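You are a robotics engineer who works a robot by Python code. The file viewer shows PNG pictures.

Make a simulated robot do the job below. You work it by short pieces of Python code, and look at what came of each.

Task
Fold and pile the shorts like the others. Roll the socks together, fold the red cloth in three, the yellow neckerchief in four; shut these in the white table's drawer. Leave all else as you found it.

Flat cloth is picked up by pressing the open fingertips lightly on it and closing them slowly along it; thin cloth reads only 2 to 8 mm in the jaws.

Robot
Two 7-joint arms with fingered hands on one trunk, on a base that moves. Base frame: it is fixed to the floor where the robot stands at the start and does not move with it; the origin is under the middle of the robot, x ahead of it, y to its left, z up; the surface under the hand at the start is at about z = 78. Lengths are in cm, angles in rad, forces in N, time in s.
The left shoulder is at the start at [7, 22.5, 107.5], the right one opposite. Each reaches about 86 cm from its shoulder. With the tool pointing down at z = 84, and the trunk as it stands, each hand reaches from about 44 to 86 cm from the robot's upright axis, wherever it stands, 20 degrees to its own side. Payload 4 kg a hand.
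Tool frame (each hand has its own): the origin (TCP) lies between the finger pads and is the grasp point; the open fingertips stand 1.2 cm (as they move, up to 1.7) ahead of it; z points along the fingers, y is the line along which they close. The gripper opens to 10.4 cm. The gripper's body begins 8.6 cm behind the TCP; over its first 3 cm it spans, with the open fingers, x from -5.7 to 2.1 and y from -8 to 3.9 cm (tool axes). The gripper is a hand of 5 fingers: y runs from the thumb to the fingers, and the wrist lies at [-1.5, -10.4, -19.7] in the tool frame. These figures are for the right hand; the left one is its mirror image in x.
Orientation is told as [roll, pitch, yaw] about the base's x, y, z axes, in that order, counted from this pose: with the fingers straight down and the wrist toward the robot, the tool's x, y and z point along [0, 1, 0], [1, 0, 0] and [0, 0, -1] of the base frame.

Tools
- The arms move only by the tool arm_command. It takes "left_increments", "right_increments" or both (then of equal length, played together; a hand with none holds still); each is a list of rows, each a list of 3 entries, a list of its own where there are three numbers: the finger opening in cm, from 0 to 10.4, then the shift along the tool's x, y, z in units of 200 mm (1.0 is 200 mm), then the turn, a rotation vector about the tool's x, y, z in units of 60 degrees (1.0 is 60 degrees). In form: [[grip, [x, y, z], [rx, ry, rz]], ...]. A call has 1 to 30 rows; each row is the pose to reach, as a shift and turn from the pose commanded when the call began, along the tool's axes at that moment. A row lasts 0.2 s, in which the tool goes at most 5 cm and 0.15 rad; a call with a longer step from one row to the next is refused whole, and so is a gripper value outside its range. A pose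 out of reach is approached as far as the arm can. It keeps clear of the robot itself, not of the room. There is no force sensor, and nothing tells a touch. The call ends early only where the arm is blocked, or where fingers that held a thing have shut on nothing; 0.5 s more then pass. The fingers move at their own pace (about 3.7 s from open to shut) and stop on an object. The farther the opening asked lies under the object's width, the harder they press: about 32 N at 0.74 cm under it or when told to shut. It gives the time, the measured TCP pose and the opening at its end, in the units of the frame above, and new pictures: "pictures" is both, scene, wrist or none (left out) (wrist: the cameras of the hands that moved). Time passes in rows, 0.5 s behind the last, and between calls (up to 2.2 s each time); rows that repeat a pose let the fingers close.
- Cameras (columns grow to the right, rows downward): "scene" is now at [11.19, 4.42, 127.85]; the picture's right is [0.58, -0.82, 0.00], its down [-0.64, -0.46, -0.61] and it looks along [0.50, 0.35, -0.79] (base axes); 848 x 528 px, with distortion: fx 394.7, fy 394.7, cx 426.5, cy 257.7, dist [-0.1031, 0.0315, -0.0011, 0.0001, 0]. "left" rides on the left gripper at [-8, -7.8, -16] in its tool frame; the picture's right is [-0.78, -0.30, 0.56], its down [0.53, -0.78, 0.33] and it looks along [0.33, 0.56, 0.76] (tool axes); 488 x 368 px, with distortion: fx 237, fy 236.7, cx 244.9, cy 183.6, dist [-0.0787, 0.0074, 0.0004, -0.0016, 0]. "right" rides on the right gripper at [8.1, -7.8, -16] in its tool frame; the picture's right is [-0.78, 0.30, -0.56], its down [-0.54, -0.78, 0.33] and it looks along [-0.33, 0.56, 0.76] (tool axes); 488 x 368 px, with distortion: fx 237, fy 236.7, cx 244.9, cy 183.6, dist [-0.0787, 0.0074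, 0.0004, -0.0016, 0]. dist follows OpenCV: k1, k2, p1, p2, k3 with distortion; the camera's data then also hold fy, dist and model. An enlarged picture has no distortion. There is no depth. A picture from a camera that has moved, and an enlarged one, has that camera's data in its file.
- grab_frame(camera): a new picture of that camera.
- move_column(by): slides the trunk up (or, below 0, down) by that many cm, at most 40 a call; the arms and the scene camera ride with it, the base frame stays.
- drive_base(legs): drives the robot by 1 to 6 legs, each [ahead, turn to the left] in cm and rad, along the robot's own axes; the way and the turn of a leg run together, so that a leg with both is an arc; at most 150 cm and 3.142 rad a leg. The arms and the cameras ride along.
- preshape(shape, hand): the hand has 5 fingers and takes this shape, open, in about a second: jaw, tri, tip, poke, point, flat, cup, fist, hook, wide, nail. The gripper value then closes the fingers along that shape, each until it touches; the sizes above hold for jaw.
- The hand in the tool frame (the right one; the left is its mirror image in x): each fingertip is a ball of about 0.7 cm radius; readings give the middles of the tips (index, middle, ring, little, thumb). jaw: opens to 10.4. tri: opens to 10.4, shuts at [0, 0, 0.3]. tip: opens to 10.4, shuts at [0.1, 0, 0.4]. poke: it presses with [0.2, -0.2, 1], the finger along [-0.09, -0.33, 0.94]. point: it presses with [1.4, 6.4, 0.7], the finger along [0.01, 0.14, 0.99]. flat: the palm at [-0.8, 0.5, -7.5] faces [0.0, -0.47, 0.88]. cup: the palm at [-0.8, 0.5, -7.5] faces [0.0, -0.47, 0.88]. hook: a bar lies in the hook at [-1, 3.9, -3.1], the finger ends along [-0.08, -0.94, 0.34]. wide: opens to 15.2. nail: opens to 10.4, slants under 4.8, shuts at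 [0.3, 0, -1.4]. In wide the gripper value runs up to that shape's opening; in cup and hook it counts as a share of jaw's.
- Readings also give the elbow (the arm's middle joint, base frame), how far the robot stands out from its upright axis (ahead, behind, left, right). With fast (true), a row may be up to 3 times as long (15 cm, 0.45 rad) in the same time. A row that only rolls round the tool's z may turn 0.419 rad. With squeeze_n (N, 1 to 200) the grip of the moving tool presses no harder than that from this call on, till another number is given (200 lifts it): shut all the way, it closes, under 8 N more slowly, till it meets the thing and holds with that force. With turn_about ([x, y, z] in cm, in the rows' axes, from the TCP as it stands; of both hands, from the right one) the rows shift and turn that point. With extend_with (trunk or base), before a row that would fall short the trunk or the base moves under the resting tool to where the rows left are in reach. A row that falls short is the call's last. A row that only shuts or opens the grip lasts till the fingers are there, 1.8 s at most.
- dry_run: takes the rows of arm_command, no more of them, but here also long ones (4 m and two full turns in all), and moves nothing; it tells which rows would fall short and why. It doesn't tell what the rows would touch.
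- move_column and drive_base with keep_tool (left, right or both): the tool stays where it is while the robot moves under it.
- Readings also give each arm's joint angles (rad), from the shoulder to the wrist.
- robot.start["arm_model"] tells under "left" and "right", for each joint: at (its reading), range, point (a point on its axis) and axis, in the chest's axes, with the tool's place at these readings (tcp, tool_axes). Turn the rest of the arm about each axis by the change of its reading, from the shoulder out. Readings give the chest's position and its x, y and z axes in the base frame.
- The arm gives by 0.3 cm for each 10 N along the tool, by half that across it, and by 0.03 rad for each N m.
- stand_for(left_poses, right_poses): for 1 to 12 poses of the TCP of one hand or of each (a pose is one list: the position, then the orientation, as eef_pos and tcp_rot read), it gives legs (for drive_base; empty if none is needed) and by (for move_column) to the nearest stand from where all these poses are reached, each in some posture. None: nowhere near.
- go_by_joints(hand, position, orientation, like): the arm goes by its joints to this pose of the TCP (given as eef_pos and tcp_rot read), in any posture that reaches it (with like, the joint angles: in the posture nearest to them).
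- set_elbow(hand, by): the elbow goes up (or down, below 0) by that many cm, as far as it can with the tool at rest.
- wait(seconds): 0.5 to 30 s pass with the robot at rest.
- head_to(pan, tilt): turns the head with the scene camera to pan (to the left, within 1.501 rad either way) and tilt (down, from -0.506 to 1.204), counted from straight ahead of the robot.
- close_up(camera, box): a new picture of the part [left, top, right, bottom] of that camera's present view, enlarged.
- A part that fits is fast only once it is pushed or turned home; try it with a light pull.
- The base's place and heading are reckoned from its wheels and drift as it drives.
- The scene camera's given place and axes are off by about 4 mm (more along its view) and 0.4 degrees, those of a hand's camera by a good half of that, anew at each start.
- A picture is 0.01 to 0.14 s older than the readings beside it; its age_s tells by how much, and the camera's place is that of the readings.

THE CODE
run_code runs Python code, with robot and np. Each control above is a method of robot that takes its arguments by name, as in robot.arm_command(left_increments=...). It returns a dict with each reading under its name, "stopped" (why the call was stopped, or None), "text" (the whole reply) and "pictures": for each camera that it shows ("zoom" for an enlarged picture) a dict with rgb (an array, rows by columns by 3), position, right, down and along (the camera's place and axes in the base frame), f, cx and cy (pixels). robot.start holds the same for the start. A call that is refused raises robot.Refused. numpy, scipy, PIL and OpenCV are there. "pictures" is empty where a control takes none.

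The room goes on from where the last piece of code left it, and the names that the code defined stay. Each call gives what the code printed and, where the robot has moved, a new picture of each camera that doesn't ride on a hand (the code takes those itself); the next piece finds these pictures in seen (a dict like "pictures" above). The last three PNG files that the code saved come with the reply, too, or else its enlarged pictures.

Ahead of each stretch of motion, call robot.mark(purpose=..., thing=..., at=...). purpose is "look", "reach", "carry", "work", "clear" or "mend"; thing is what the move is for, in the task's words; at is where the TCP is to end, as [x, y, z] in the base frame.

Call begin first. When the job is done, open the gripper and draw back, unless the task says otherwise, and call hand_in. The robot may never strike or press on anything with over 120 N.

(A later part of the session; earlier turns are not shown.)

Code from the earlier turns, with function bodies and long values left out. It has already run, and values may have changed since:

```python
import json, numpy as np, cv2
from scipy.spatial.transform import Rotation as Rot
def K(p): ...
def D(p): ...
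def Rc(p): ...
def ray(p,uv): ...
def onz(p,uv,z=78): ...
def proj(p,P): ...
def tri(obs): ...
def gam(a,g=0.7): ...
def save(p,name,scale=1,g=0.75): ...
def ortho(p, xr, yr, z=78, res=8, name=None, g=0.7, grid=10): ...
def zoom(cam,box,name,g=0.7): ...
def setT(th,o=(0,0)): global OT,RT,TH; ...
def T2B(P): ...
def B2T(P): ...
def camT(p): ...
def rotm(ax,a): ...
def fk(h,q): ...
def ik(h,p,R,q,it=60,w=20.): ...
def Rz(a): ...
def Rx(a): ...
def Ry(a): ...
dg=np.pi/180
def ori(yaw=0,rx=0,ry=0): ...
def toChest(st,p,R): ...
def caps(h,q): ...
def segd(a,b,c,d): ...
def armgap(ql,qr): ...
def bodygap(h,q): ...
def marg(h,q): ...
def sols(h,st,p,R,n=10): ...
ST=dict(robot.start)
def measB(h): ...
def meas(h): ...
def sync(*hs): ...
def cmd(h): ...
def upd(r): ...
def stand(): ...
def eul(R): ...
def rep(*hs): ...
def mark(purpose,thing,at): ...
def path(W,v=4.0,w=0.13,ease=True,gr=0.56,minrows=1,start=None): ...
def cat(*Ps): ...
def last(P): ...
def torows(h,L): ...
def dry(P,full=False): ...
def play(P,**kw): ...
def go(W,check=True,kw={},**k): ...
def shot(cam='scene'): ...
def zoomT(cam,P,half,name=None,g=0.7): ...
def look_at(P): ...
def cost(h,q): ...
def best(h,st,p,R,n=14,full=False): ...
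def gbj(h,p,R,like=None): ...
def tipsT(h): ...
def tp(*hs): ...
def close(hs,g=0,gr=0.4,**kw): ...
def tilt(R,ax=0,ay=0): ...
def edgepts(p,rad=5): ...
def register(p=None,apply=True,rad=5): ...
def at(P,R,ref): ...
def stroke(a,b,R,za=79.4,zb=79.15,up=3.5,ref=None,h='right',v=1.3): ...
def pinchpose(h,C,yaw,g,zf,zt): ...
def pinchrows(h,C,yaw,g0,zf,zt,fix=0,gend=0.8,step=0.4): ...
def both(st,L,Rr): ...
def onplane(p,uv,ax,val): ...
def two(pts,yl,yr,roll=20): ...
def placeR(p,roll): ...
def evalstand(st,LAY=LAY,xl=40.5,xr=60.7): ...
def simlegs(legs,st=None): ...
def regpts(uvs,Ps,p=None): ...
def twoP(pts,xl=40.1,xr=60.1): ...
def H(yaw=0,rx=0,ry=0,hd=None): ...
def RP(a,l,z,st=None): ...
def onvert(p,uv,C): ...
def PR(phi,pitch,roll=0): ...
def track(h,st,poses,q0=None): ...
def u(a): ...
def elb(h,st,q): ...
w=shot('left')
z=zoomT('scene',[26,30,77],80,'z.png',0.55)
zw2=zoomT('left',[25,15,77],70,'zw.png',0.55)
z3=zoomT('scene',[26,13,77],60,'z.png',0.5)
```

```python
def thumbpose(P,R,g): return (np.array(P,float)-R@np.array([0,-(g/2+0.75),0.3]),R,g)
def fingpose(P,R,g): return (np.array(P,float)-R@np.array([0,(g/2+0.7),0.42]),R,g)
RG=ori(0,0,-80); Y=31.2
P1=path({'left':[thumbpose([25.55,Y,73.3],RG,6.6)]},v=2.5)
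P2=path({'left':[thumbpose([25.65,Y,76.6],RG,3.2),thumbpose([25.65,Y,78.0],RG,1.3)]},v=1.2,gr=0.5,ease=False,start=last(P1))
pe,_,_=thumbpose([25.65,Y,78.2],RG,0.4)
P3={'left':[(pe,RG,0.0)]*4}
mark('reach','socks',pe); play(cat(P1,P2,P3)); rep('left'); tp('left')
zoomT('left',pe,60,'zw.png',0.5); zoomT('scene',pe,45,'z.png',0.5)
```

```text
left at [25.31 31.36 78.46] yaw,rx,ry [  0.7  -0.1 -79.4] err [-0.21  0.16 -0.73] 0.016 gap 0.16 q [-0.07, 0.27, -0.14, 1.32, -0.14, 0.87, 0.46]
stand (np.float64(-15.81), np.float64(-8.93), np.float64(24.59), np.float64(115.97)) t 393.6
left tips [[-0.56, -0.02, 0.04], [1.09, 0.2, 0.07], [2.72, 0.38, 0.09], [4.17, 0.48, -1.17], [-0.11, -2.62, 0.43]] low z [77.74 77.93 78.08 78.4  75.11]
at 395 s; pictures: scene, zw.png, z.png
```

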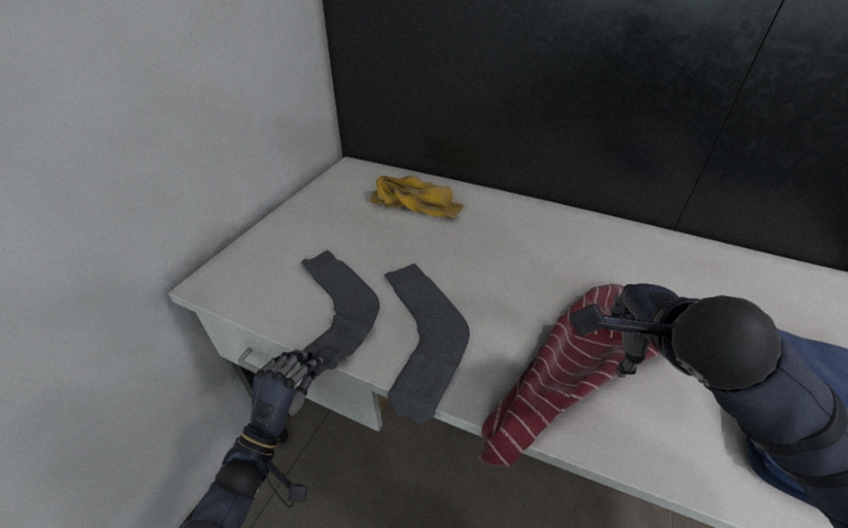

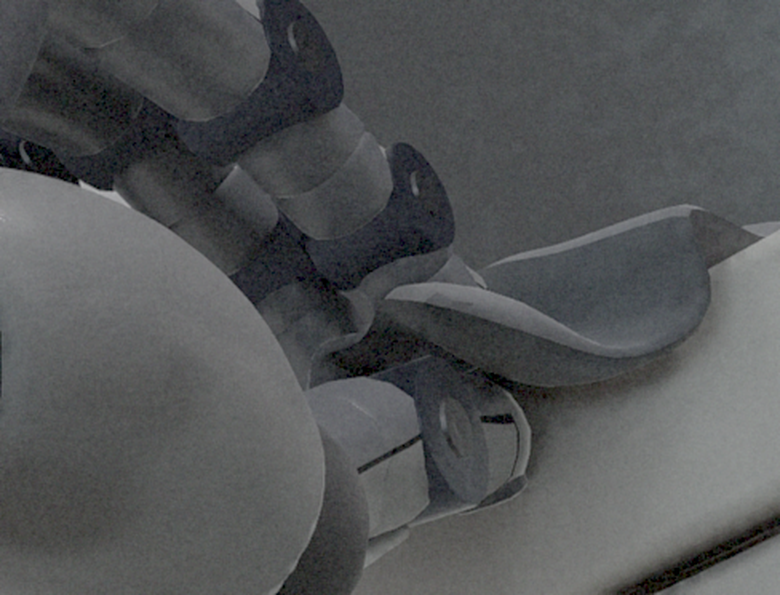

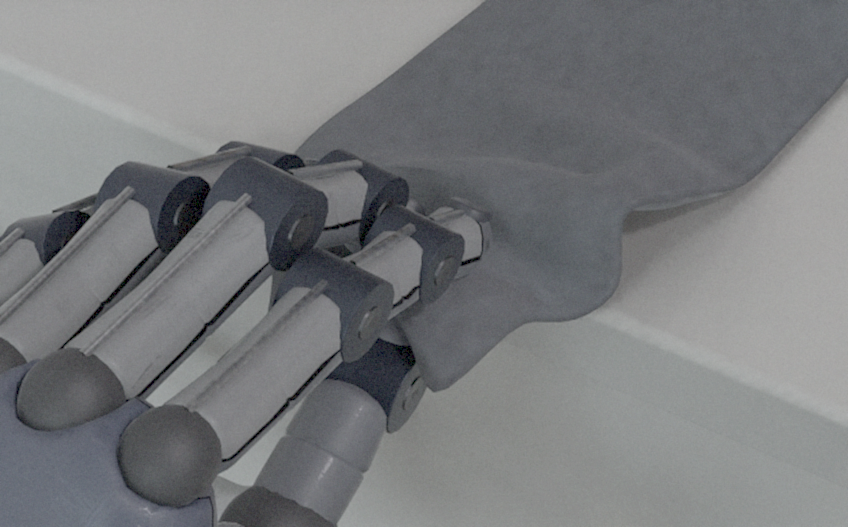

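```python
mark('mend','socks',[24.9,31.2,78.7])
play({'left':[(np.array([25.1,31.2,78.5]),RG,0.0),(np.array([24.85,31.2,78.5]),RG,0.0)]+[(np.array([24.85,31.2,78.5]),RG,0.0)]*2})
rep('left'); tp('left')
zoomT('left',pe,60,'zw.png',0.5); zoomT('scene',pe,45,'z.png',0.5)
```

```text
left at [24.85 31.19 78.65] yaw,rx,ry [  0.1  -0.  -80.1] err [-0.   -0.01  0.15] 0.002 gap 0.0 q [-0.07, 0.27, -0.13, 1.32, -0.14, 0.89, 0.45]
stand (np.float64(-15.88), np.float64(-9.11), np.float64(24.56), np.float64(115.97)) t 395.8
left tips [[-0.62, 0.55, 0.48], [0.84, 0.11, 0.28], [2.79, -0.06, 0.07], [4.2, 0.15, -1.17], [-0.18, -0.62, 0.35]] low z [78.41 78.01 77.87 78.29 77.28]
at 396 s; pictures: scene, zw.png, z.png
```

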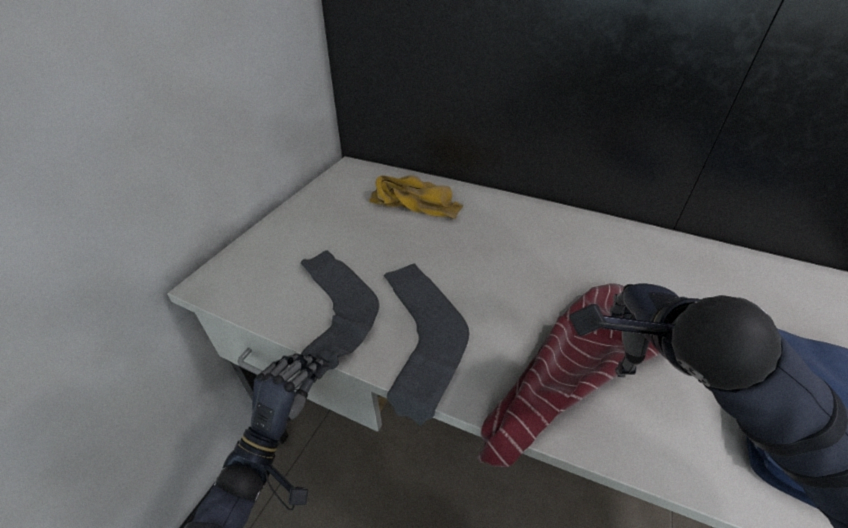

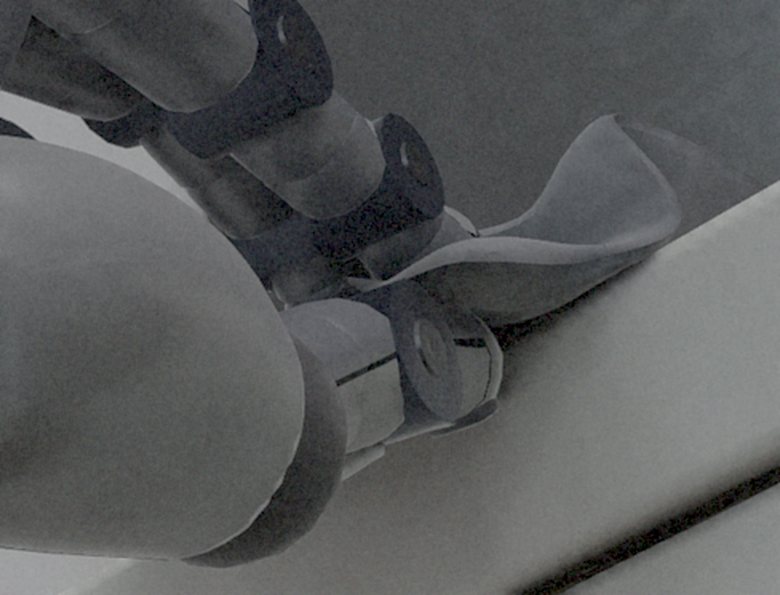

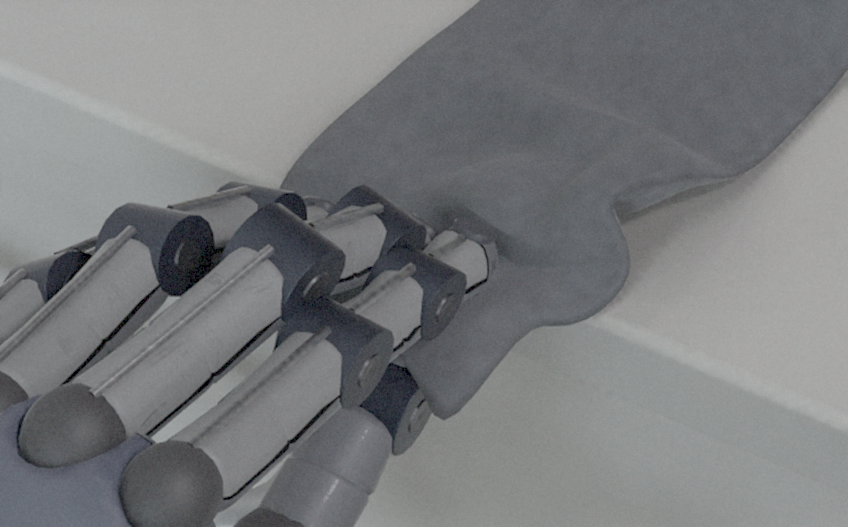

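```python
def rotax(az,th): return Rot.from_rotvec(np.r_[u(az+90),0]*th*dg).as_matrix()
W={'left':[([25.0,31.3,82],RG),([30,34,93],rotax(29.5,12)@RG),([41,39,108],rotax(29.5,25)@RG),([48,40,119],rotax(29.5,30)@RG)]}
P=path(W,v=3); r=dry(P); assert 'every row' in r['text']
mark('carry','socks',[48,40,119])
n=7
play({'left':P['left'][:n]}); rep('left')
s=shot(); save(s,'s.png',1.3,0.6); zoomT('left',cmd('left')[0],80,'zw.png',0.5)
```

```text
dry(19 rows): every row is in reach
left fingertips at the last pose, as now bent (base frame): [[50.3, 66.6, 119.3], [49.5, 67.7, 118.7], [48.5, 69.4, 118.3], [47.2, 70.6, 118.8], [49.5, 66.5, 118.3]]
left at [30.43 34.34 93.96] yaw,rx,ry [  5.9  -1.8 -69. ] err [-0.12  0.06  0.02] 0.004 gap 0.0 q [0.07, 0.54, -0.22, 1.82, -0.05, 0.13, 0.72]
stand (np.float64(-15.89), np.float64(-9.1), np.float64(24.59), np.float64(115.96)) t 397.7
at 398 s; pictures: scene, s.png, zw.png
```

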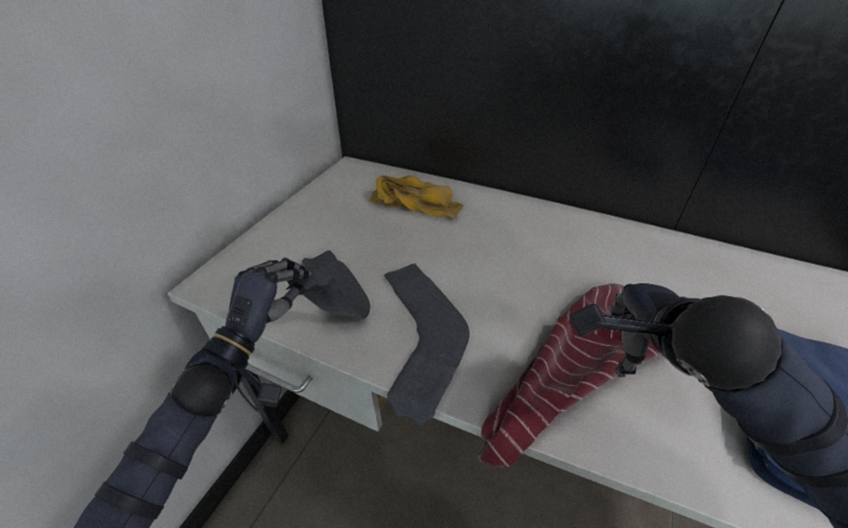

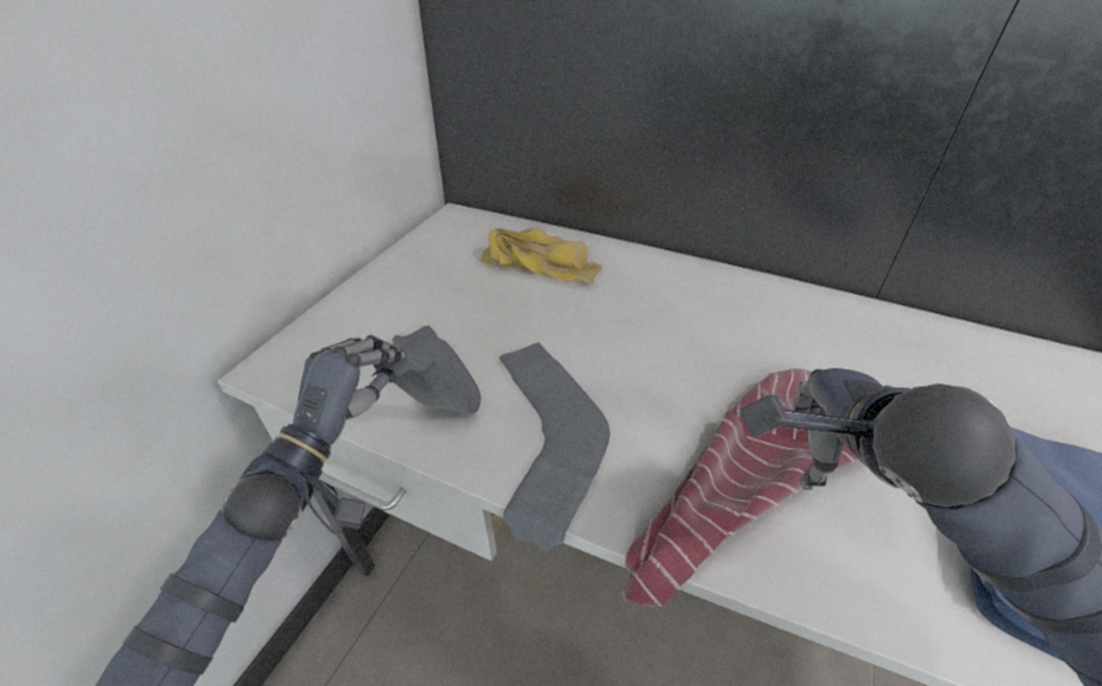

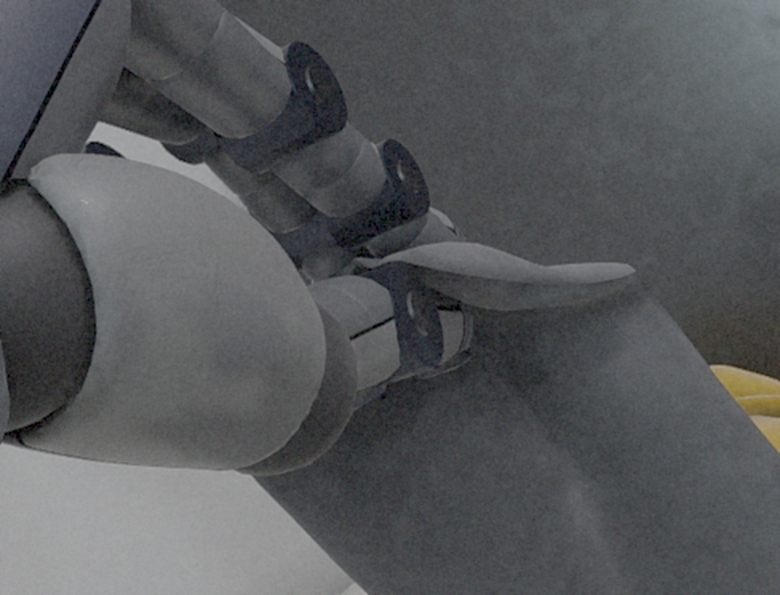

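```python
W={'left':[([40,39,108],rotax(29.5,25)@RG),([47,40,118],rotax(29.5,30)@RG),([54,31,119.5],rotax(29.5,30)@RG)]}
P=path(W,v=2.8); r=dry(P); assert 'every row' in r['text']
mark('carry','socks',[54,31,119.5])
play(P); rep('left')
s=shot(); save(s,'s.png',1.3,0.6); w=shot('left'); save(w,'w.png',1.6,0.55); wr=shot('right'); save(wr,'wr.png',1.6,0.55)
```

```text
dry(17 rows): every row is in reach
left fingertips at the last pose, as now bent (base frame): [[58.5, 59.5, 119.8], [57.7, 60.6, 119.3], [56.7, 62.3, 118.8], [55.4, 63.5, 119.3], [57.7, 59.4, 118.8]]
left at [ 53.98  31.06 119.5 ] yaw,rx,ry [ 13.4  -5.6 -54.3] err [-0.02  0.06  0.  ] 0.003 gap 0.0 q [1.35, 0.42, -0.95, 1.26, 0.49, -0.52, 0.87]
stand (np.float64(-15.85), np.float64(-9.12), np.float64(24.59), np.float64(115.93)) t 401.8
at 403 s; pictures: scene, s.png, w.png, wr.png
```

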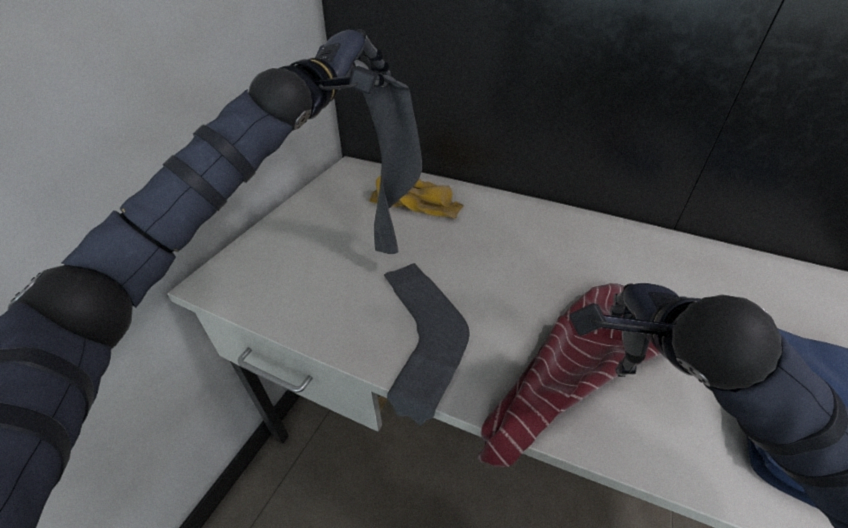

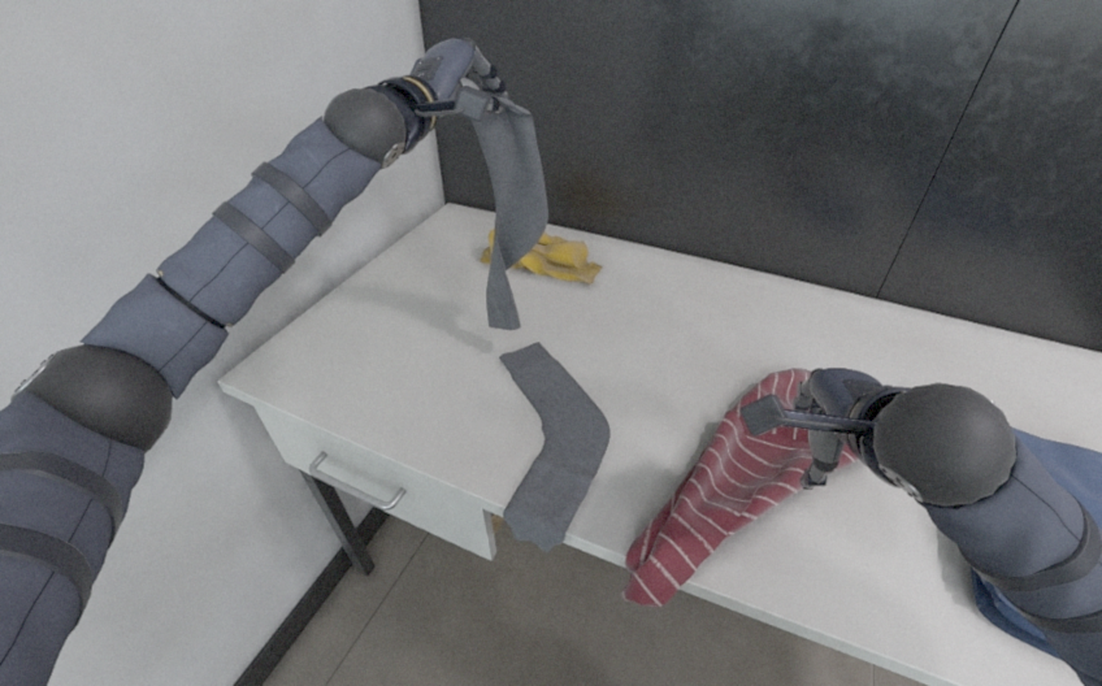

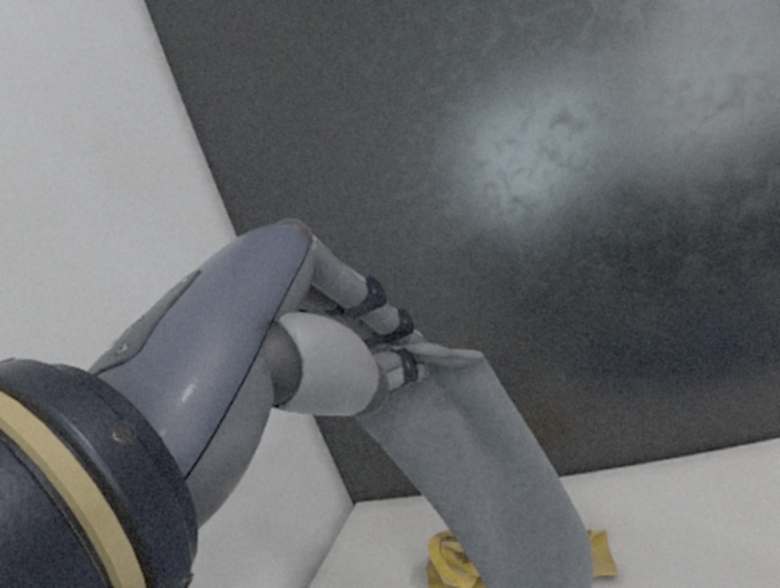

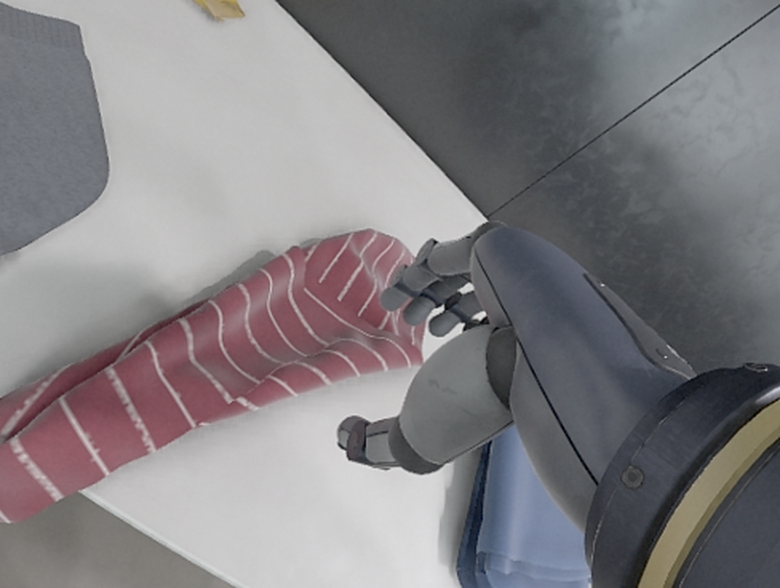

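```python
z=camT(robot.close_up(camera='scene',box=[290,150,500,281])['pictures']['zoom']); save(z,'z.png',1.2,0.5)
z2=camT(robot.close_up(camera='scene',box=[290,60,500,191])['pictures']['zoom']); save(z2,'z2.png',1.2,0.5)
s=shot(); save(s,'s.png',1.3,0.6)
```

```text
at 406 s; pictures: z.png, z2.png, s.png
```

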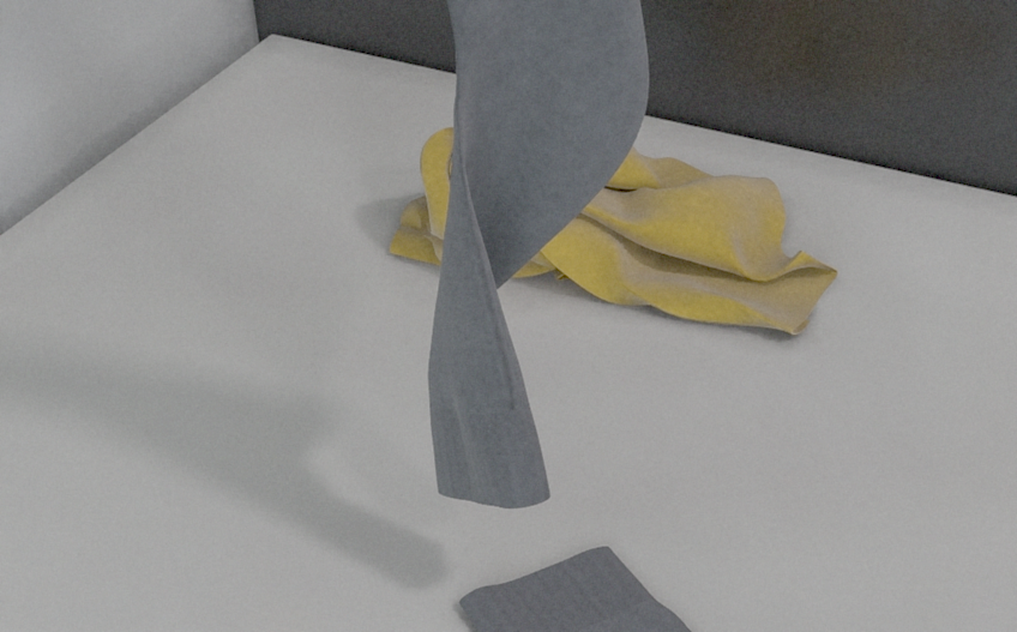

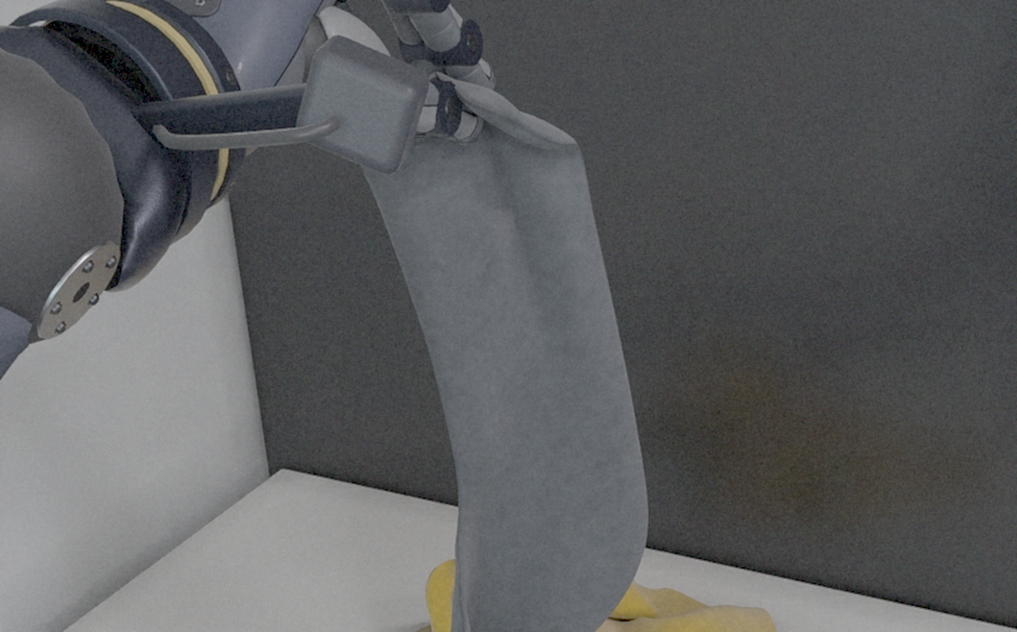

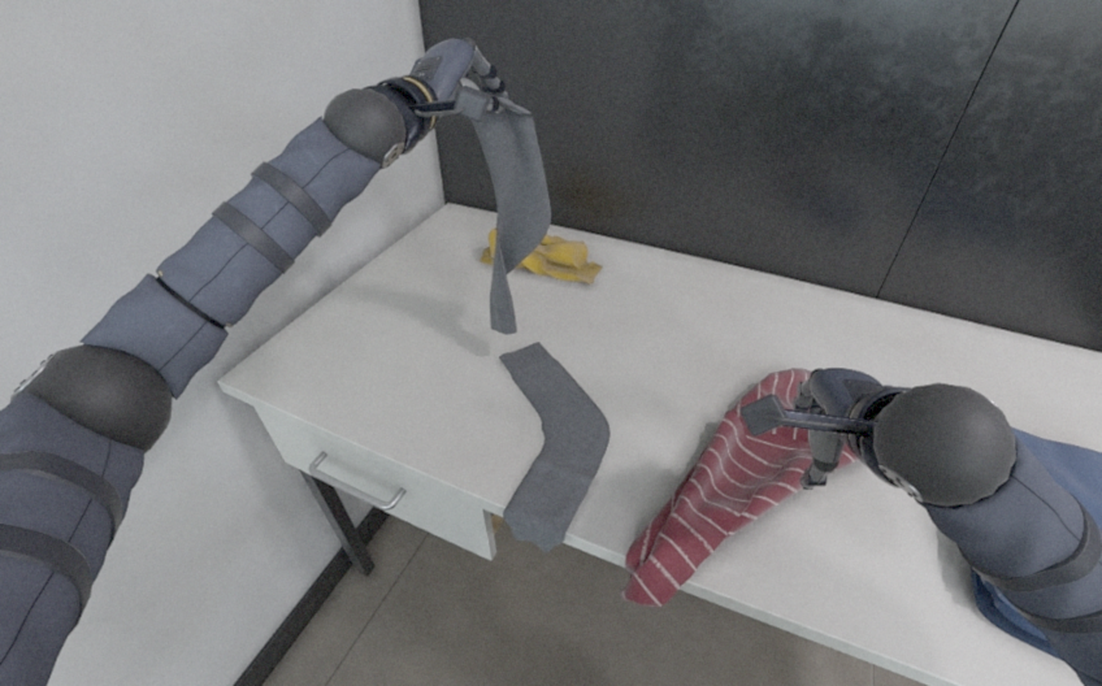

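```python
R1=Rz(-18*dg)@cmd('left')[1]
W={'left':[([55.5,40,119.3],Rz(-8*dg)@cmd('left')[1]),([55,47,118],R1),([57,43,113.5],R1),([58,36,109],R1),([56,30,107.5],Rz(-8*dg)@cmd('left')[1])]}
P=path(W,v=2.2); r=dry(P)
for e in W['left']: print(best('left',stand(),np.array(e[0],float),e[1],n=6))
```

```text
dry(20 rows): left hand would fall short: row 8, 9, 10, 11, 12, 13, 14 (row 8: the arm is stretched; short by 2.3 cm and 0.052 rad; another posture of the arm reaches the last pose; with extend_with the robot looks for a place from which the rows are in reach)
left fingertips at the last pose, as now bent (base frame): [[60.7, 58.9, 107.9], [60.2, 60.1, 107.3], [59.3, 62.0, 106.8], [58.2, 63.4, 107.3], [59.9, 59.0, 106.9]]
([1.33, 0.24, -0.39, 0.78, 1.27, -0.6, -0.42], 0.64, 30.9)
None
None
([1.32, 0.12, -0.3, 0.41, 1.73, -0.68, -1.11], 0.37, 29.0)
([1.05, 0.24, -0.6, 1.08, 0.95, -0.36, -0.01], 0.64, 28.5)
at 406 s; pictures: scene
```

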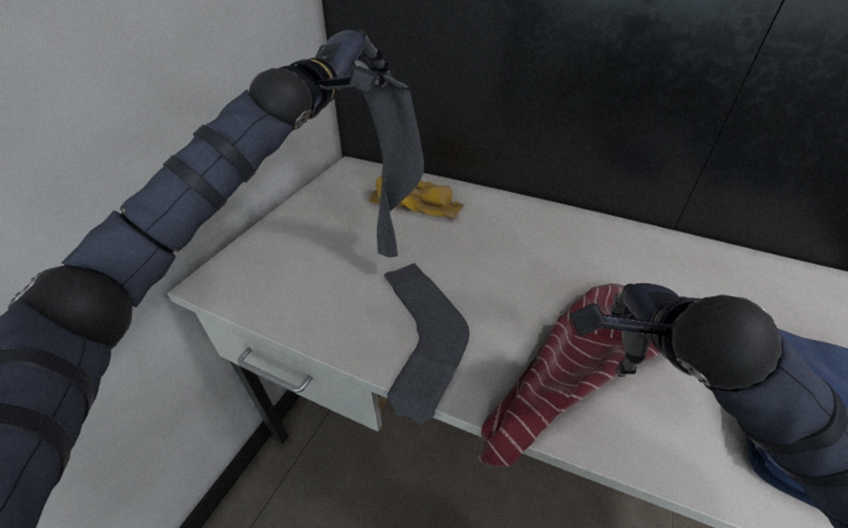

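```python
mark('carry','socks',[59,28.5,107.5])
upd(robot.drive_base(legs=[[12,0]])); sync(); print(stand())
Rn=cmd('left')[1]; R1=Rz(-15*dg)@Rn
W={'left':[([63.5,44,119.3],Rz(-8*dg)@Rn),([62.5,50.5,118],R1),([65,46,113.3],R1),([65.5,39.5,109],R1),([62.5,33.5,107.6],Rz(-8*dg)@Rn),([59,28.5,107.3],Rn)]}
P=path(W,v=2.2); r=dry(P); assert 'every row' in r['text']
play(P); rep('left')
raw=robot.grab_frame(camera='scene')['pictures']['scene']; register(camT(raw),rad=2.5); s=camT(raw)
save(s,'s.png',1.3,0.6); z=zoomT('scene',[58,30,86],110,'z.png',0.55)
ortho(s,(18,80),(-5,60),z=78.2,res=11,name='o.png',g=0.55,grid=5)
```

```text
(np.float64(-4.65), np.float64(-4.01), np.float64(24.65), np.float64(115.93))
dry(22 rows): every row is in reach
left fingertips at the last pose, as now bent (base frame): [[64.2, 58.4, 107.6], [63.4, 59.5, 107.0], [62.3, 61.2, 106.5], [61.0, 62.5, 107.0], [63.3, 58.4, 106.6]]
left at [ 59.04  28.7  107.22] yaw,rx,ry [ 13.4  -5.8 -54.7] err [ 0.04  0.2  -0.08] 0.007 gap 0.0 q [1.98, 0.4, -2.34, 1.66, 2.85, 0.84, -0.45]
stand (np.float64(-4.57), np.float64(-3.93), np.float64(24.66), np.float64(115.93)) t 413.7
reg dX,dY,deg [0.12 0.8 ] -0.2 {'near': (14, -0.1), 'far': (51, 0.01), 'right': (0, 9.0), 'left': (19, 0.03)}
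at 414 s; pictures: scene, s.png, z.png, o.png
```

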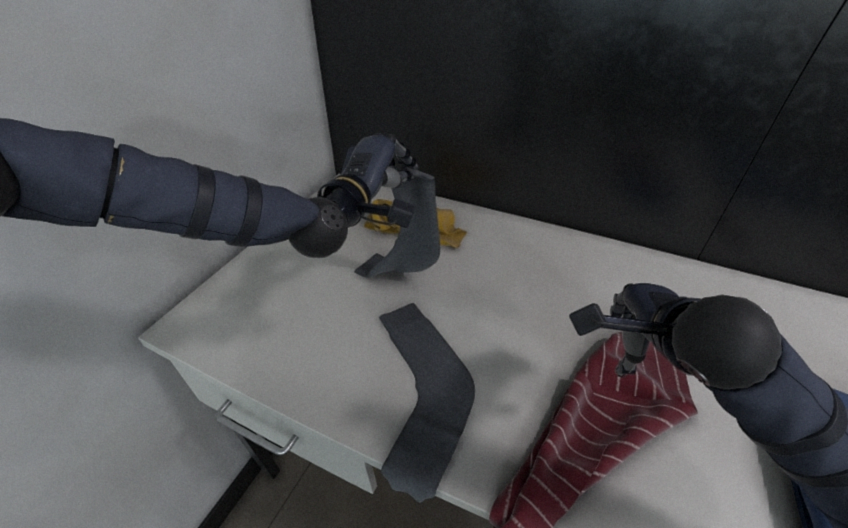

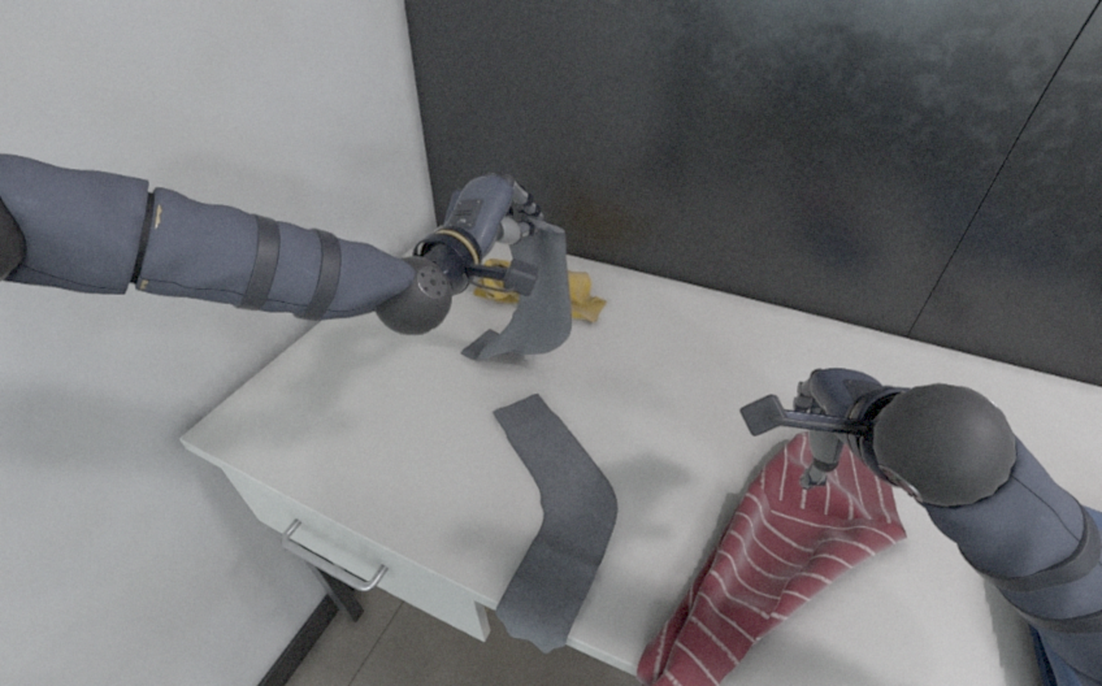

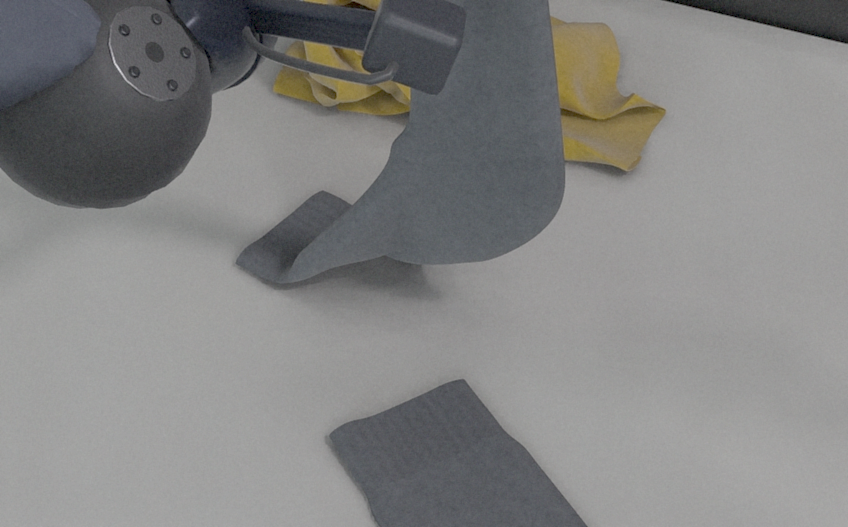

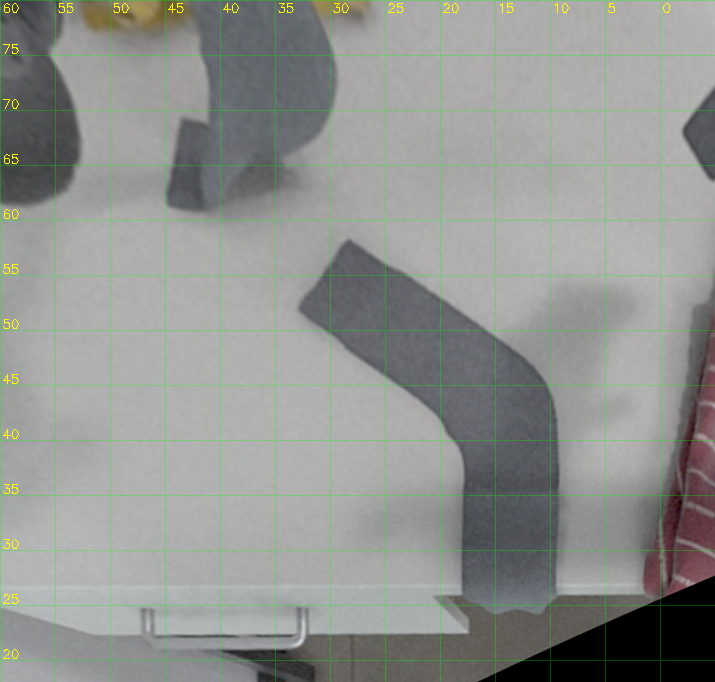

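```python
mark('carry','socks',[44.5,20.8,107.2])
upd(robot.drive_base(legs=[[-12,0]])); sync()
raw=robot.grab_frame(camera='scene')['pictures']['scene']; register(camT(raw),rad=2.5); s=camT(raw); rep('left'); print(B2T(ST['left_elbow']))
z=zoomT('scene',[55,28,84],100,'z.png',0.55)
ortho(s,(18,80),(-5,60),z=78.2,res=11,name='o.png',g=0.55,grid=5)
```

```text
reg dX,dY,deg [-0.22 -0.88] 0.18 {'near': (11, -0.62), 'far': (56, 0.02), 'right': (0, 9.0), 'left': (20, -0.09)}
left at [ 47.86  23.68 107.05] yaw,rx,ry [ 13.4  -5.8 -54.5] err [0. 0. 0.] 0.0 gap 0.0 q [1.98, 0.4, -2.34, 1.66, 2.85, 0.84, -0.46]
stand (np.float64(-15.69), np.float64(-9.09), np.float64(24.77), np.float64(115.92)) t 415.4
[  2.38975053  36.89683865 126.8       ]
at 416 s; pictures: scene, z.png, o.png
```

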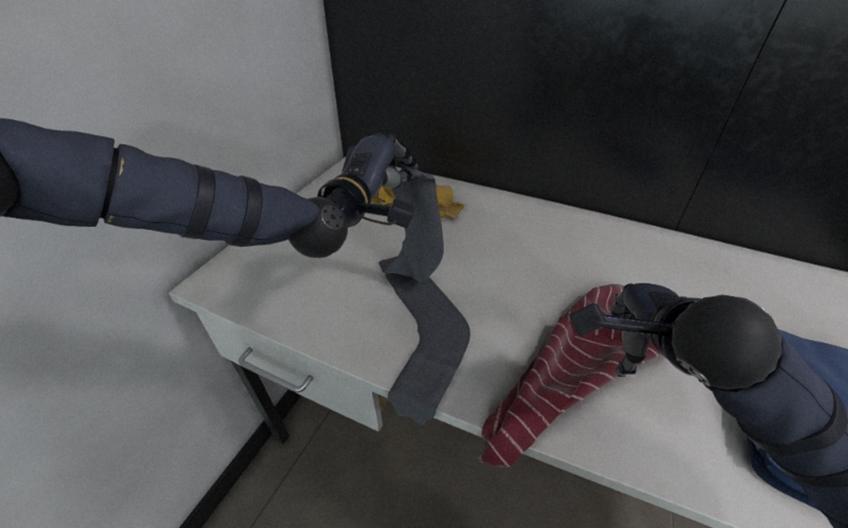

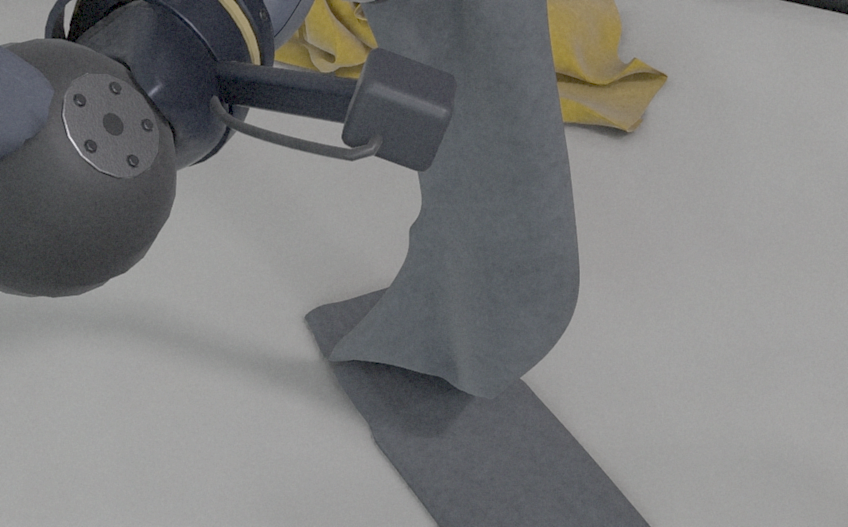

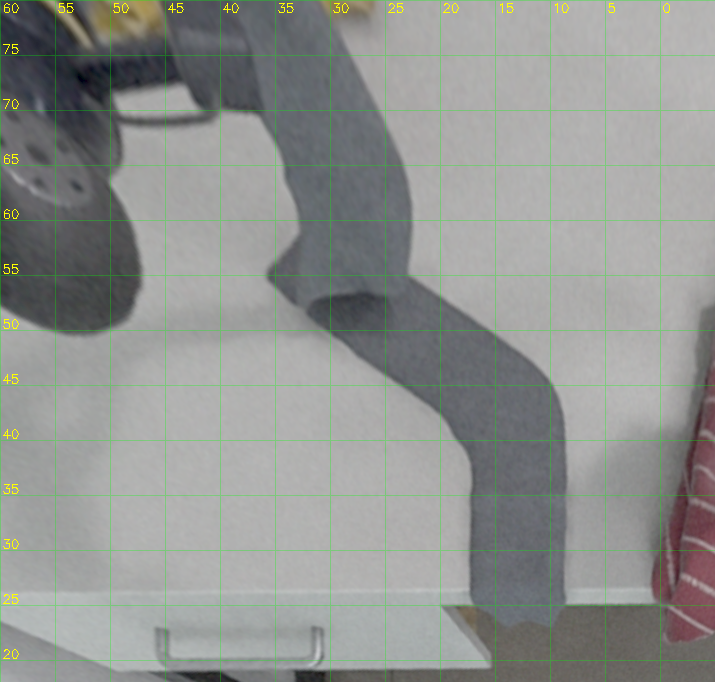

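```python
Rn=cmd('left')[1]
W={'left':[([44.6,19.9,106.9],Rn),([40.7,15.6,101.3],rotax(20,27)@RG),([36,13,95.5],rotax(5,22)@RG)]}
P=path(W,v=2.0); r=dry(P); assert 'every row' in r['text']
W2={'left':W['left']+[([28.5,12.3,85],rotax(0,10)@RG),([23.8,12.2,79.6],RG),([18,12.2,77],RG)]}
r=dry(path(W2,v=2.0))
mark('carry','socks',[23.8,12.2,79.6])
play(P); rep('left'); print(B2T(ST['left_elbow']))
s=shot(); z=zoomT('scene',[45,20,82],110,'z.png',0.55)
ortho(s,(18,80),(-5,60),z=78.2,res=11,name='o.png',g=0.55,grid=5); w=shot('left'); save(w,'w.png',1.6,0.55)
```

```text
dry(13 rows): left hand would fall short: row 2, 3, 4, 5 (row 2: joint 5 at its end (1 is at the shoulder); short by 1.0 cm and 0.0 rad; another posture of the arm reaches the last pose; with extend_with the robot looks for a place from which the rows are in reach)
left fingertips at the last pose, as now bent (base frame): [[46.0, 37.1, 95.9], [45.4, 38.3, 95.6], [44.3, 40.2, 95.5], [43.0, 41.3, 96.3], [45.2, 37.3, 95.0]]
Traceback (most recent call last):
  File "code127", line 3, in <module>
    P=path(W,v=2.0); r=dry(P); assert 'every row' in r['text']
                                      ^^^^^^^^^^^^^^^^^^^^^^^^
AssertionError
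at 417 s; pictures: scene
```

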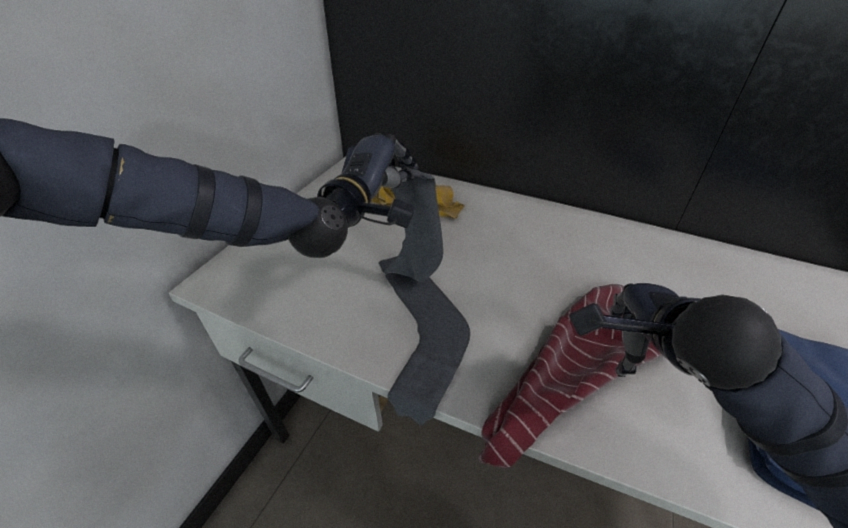

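```python
def selfmotion(h,q,st,sgn,n=40,step=0.12):
    q=np.array(q,float); t0,R0q,_,_=fk(h,q); out=[]; prev=None
    for k in range(n):
        t,Rr,P_,A=fk(h,q); J=np.r_[np.cross(A,t-P_).T,20*A.T]; v=np.linalg.svd(J)[2][-1]
        if prev is None:
            e1=fk(h,q+0.01*v)[2][3][2]-P_[3][2]; v=v*np.sign(e1)*sgn
        elif v@prev<0: v=-v
        prev=v; q=q+step*v
        for _ in range(3):
            t,Rr,P_,A=fk(h,q); J=np.r_[np.cross(A,t-P_).T,20*A.T]
            q=q+np.linalg.pinv(J)@np.r_[t0-t,20*Rot.from_matrix(R0q@Rr.T).as_rotvec()]
        out.append((q.round(2).tolist(),elb(h,st,q).tolist()))
    return out
for sg in(-1,1):
    for o in selfmotion('left',ST['left_joint angles'],stand(),sg)[::5]: print(sg,o)
```

```text
-1 ([1.93, 0.44, -2.27, 1.66, 2.85, 0.82, -0.53], [2.0, 38.0, 125.0])
-1 ([1.68, 0.57, -1.9, 1.66, 2.88, 0.75, -0.9], [1.0, 41.0, 118.0])
-1 ([1.4, 0.6, -1.52, 1.66, 2.95, 0.69, -1.26], [-0.0, 41.0, 111.0])
-1 ([1.14, 0.55, -1.16, 1.66, 3.04, 0.66, -1.64], [-1.0, 40.0, 105.0])
-1 ([0.92, 0.42, -0.82, 1.66, 3.15, 0.65, -2.05], [-1.0, 36.0, 98.0])
-1 ([0.76, 0.22, -0.53, 1.66, 3.27, 0.67, -2.49], [-0.0, 30.0, 94.0])
-1 ([0.65, -0.03, -0.25, 1.66, 3.37, 0.72, -2.94], [1.0, 22.0, 91.0])
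-1 ([0.62, -0.32, 0.03, 1.66, 3.42, 0.8, -3.37], [4.0, 13.0, 92.0])
1 ([2.02, 0.36, -2.41, 1.67, 2.85, 0.86, -0.38], [3.0, 36.0, 128.0])
1 ([2.18, 0.11, -2.74, 1.67, 2.88, 0.94, 0.01], [5.0, 29.0, 133.0])
1 ([2.26, -0.19, -3.05, 1.67, 2.95, 1.02, 0.4], [8.0, 19.0, 135.0])
1 ([2.24, -0.51, -3.37, 1.67, 3.04, 1.07, 0.78], [10.0, 10.0, 132.0])
1 ([2.09, -0.77, -3.74, 1.67, 3.14, 1.08, 1.13], [11.0, 3.0, 127.0])
1 ([1.84, -0.94, -4.16, 1.67, 3.22, 1.07, 1.41], [11.0, -0.0, 120.0])
1 ([1.52, -1.0, -4.6, 1.67, 3.28, 1.05, 1.64], [10.0, -2.0, 115.0])
1 ([1.19, -0.98, -5.05, 1.67, 3.33, 1.02, 1.86], [9.0, -2.0, 109.0])
at 417 s; pictures: none, as the robot has not moved
```

```python
def mk(dpitch,dyaw):
    A=lambda R,f=1: Rz(dyaw*f*dg)@rotax(13,dpitch*f)@R
    return {'left':[([44.6,19.9,106.9],A(Rn)),([40.7,15.6,101.3],A(rotax(20,27)@RG)),([36,13,95.5],A(rotax(5,22)@RG)),([28.5,12.3,85],A(rotax(0,10)@RG,0.4)),([23.8,12.2,79.6],RG),([18,12.2,77],RG)]}
for dp,dy in[(-15,0),(-25,0),(0,10),(0,-10),(12,0),(-15,10)]:
    P=path(mk(dp,dy),v=2.0); print(dp,dy,end=' '); 
    N=len(P['left']); idx=np.unique(np.linspace(0,N-1,min(N,30)).round().astype(int))
    r=robot.dry_run(left_increments=torows('left',[P['left'][i] for i in idx])); print(r['text'].split('\n')[0][:230])
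print([k for k in r.keys()])
```

```text
-15 0 every row is in reach
-25 0 every row is in reach
0 10 left hand would fall short: row 1, 2, 3, 4, 5, 6, 7, 8 (row 1: joint 5 at its end (1 is at the shoulder); short by 0.6 cm and 0.035 rad; another posture of the arm reaches the last pose; with extend_with the robot looks for a plac
0 -10 every row is in reach
12 0 left hand would fall short: row 2, 3, 4, 5, 6, 7, 8, 9, 10, 11, 12 (row 2: joint 3, 5 at its end (1 is at the shoulder); short by 1.6 cm and 0.087 rad; another posture of the arm reaches the last pose; with extend_with the robot l
-15 10 every row is in reach
['stopped', 'text', 'every row is in reach', 'left fingertips at the last pose, as now bent (base frame)', 'pictures']
at 417 s; pictures: scene
```

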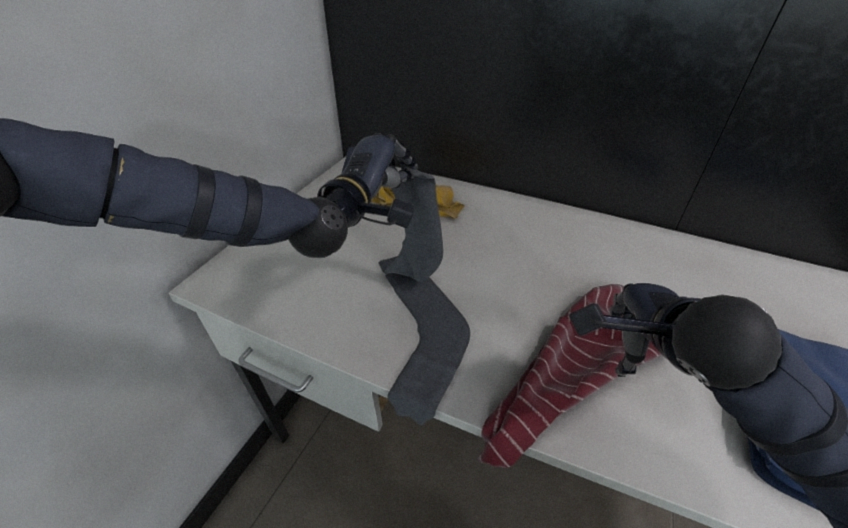

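```python
WW=mk(-15,0)['left']
P=path({'left':WW[:3]},v=2.0); r=dry(P); assert 'every row' in r['text']
mark('carry','socks',[23.8,12.2,79.6])
play(P); rep('left'); print(B2T(ST['left_elbow']))
s=shot(); z=zoomT('scene',[45,20,82],110,'z.png',0.55)
ortho(s,(18,80),(-5,60),z=78.2,res=11,name='o.png',g=0.55,grid=5); w=shot('right'); save(w,'w.png',1.6,0.55)
```

```text
dry(13 rows): every row is in reach
left fingertips at the last pose, as now bent (base frame): [[46.0, 37.0, 96.1], [45.4, 38.3, 95.8], [44.3, 40.2, 95.7], [42.9, 41.2, 96.2], [45.4, 37.4, 95.0]]
left at [35.79 12.9  95.66] yaw,rx,ry [ -1.4   0.7 -73. ] err [-0.21 -0.1   0.16] 0.004 gap 0.0 q [1.35, 0.44, -2.14, 1.88, 2.2, 1.45, -0.96]
stand (np.float64(-15.95), np.float64(-9.17), np.float64(24.79), np.float64(115.9)) t 420.4
[  2.58863162  37.98332211 108.3       ]
at 421 s; pictures: scene, z.png, o.png, w.png
```

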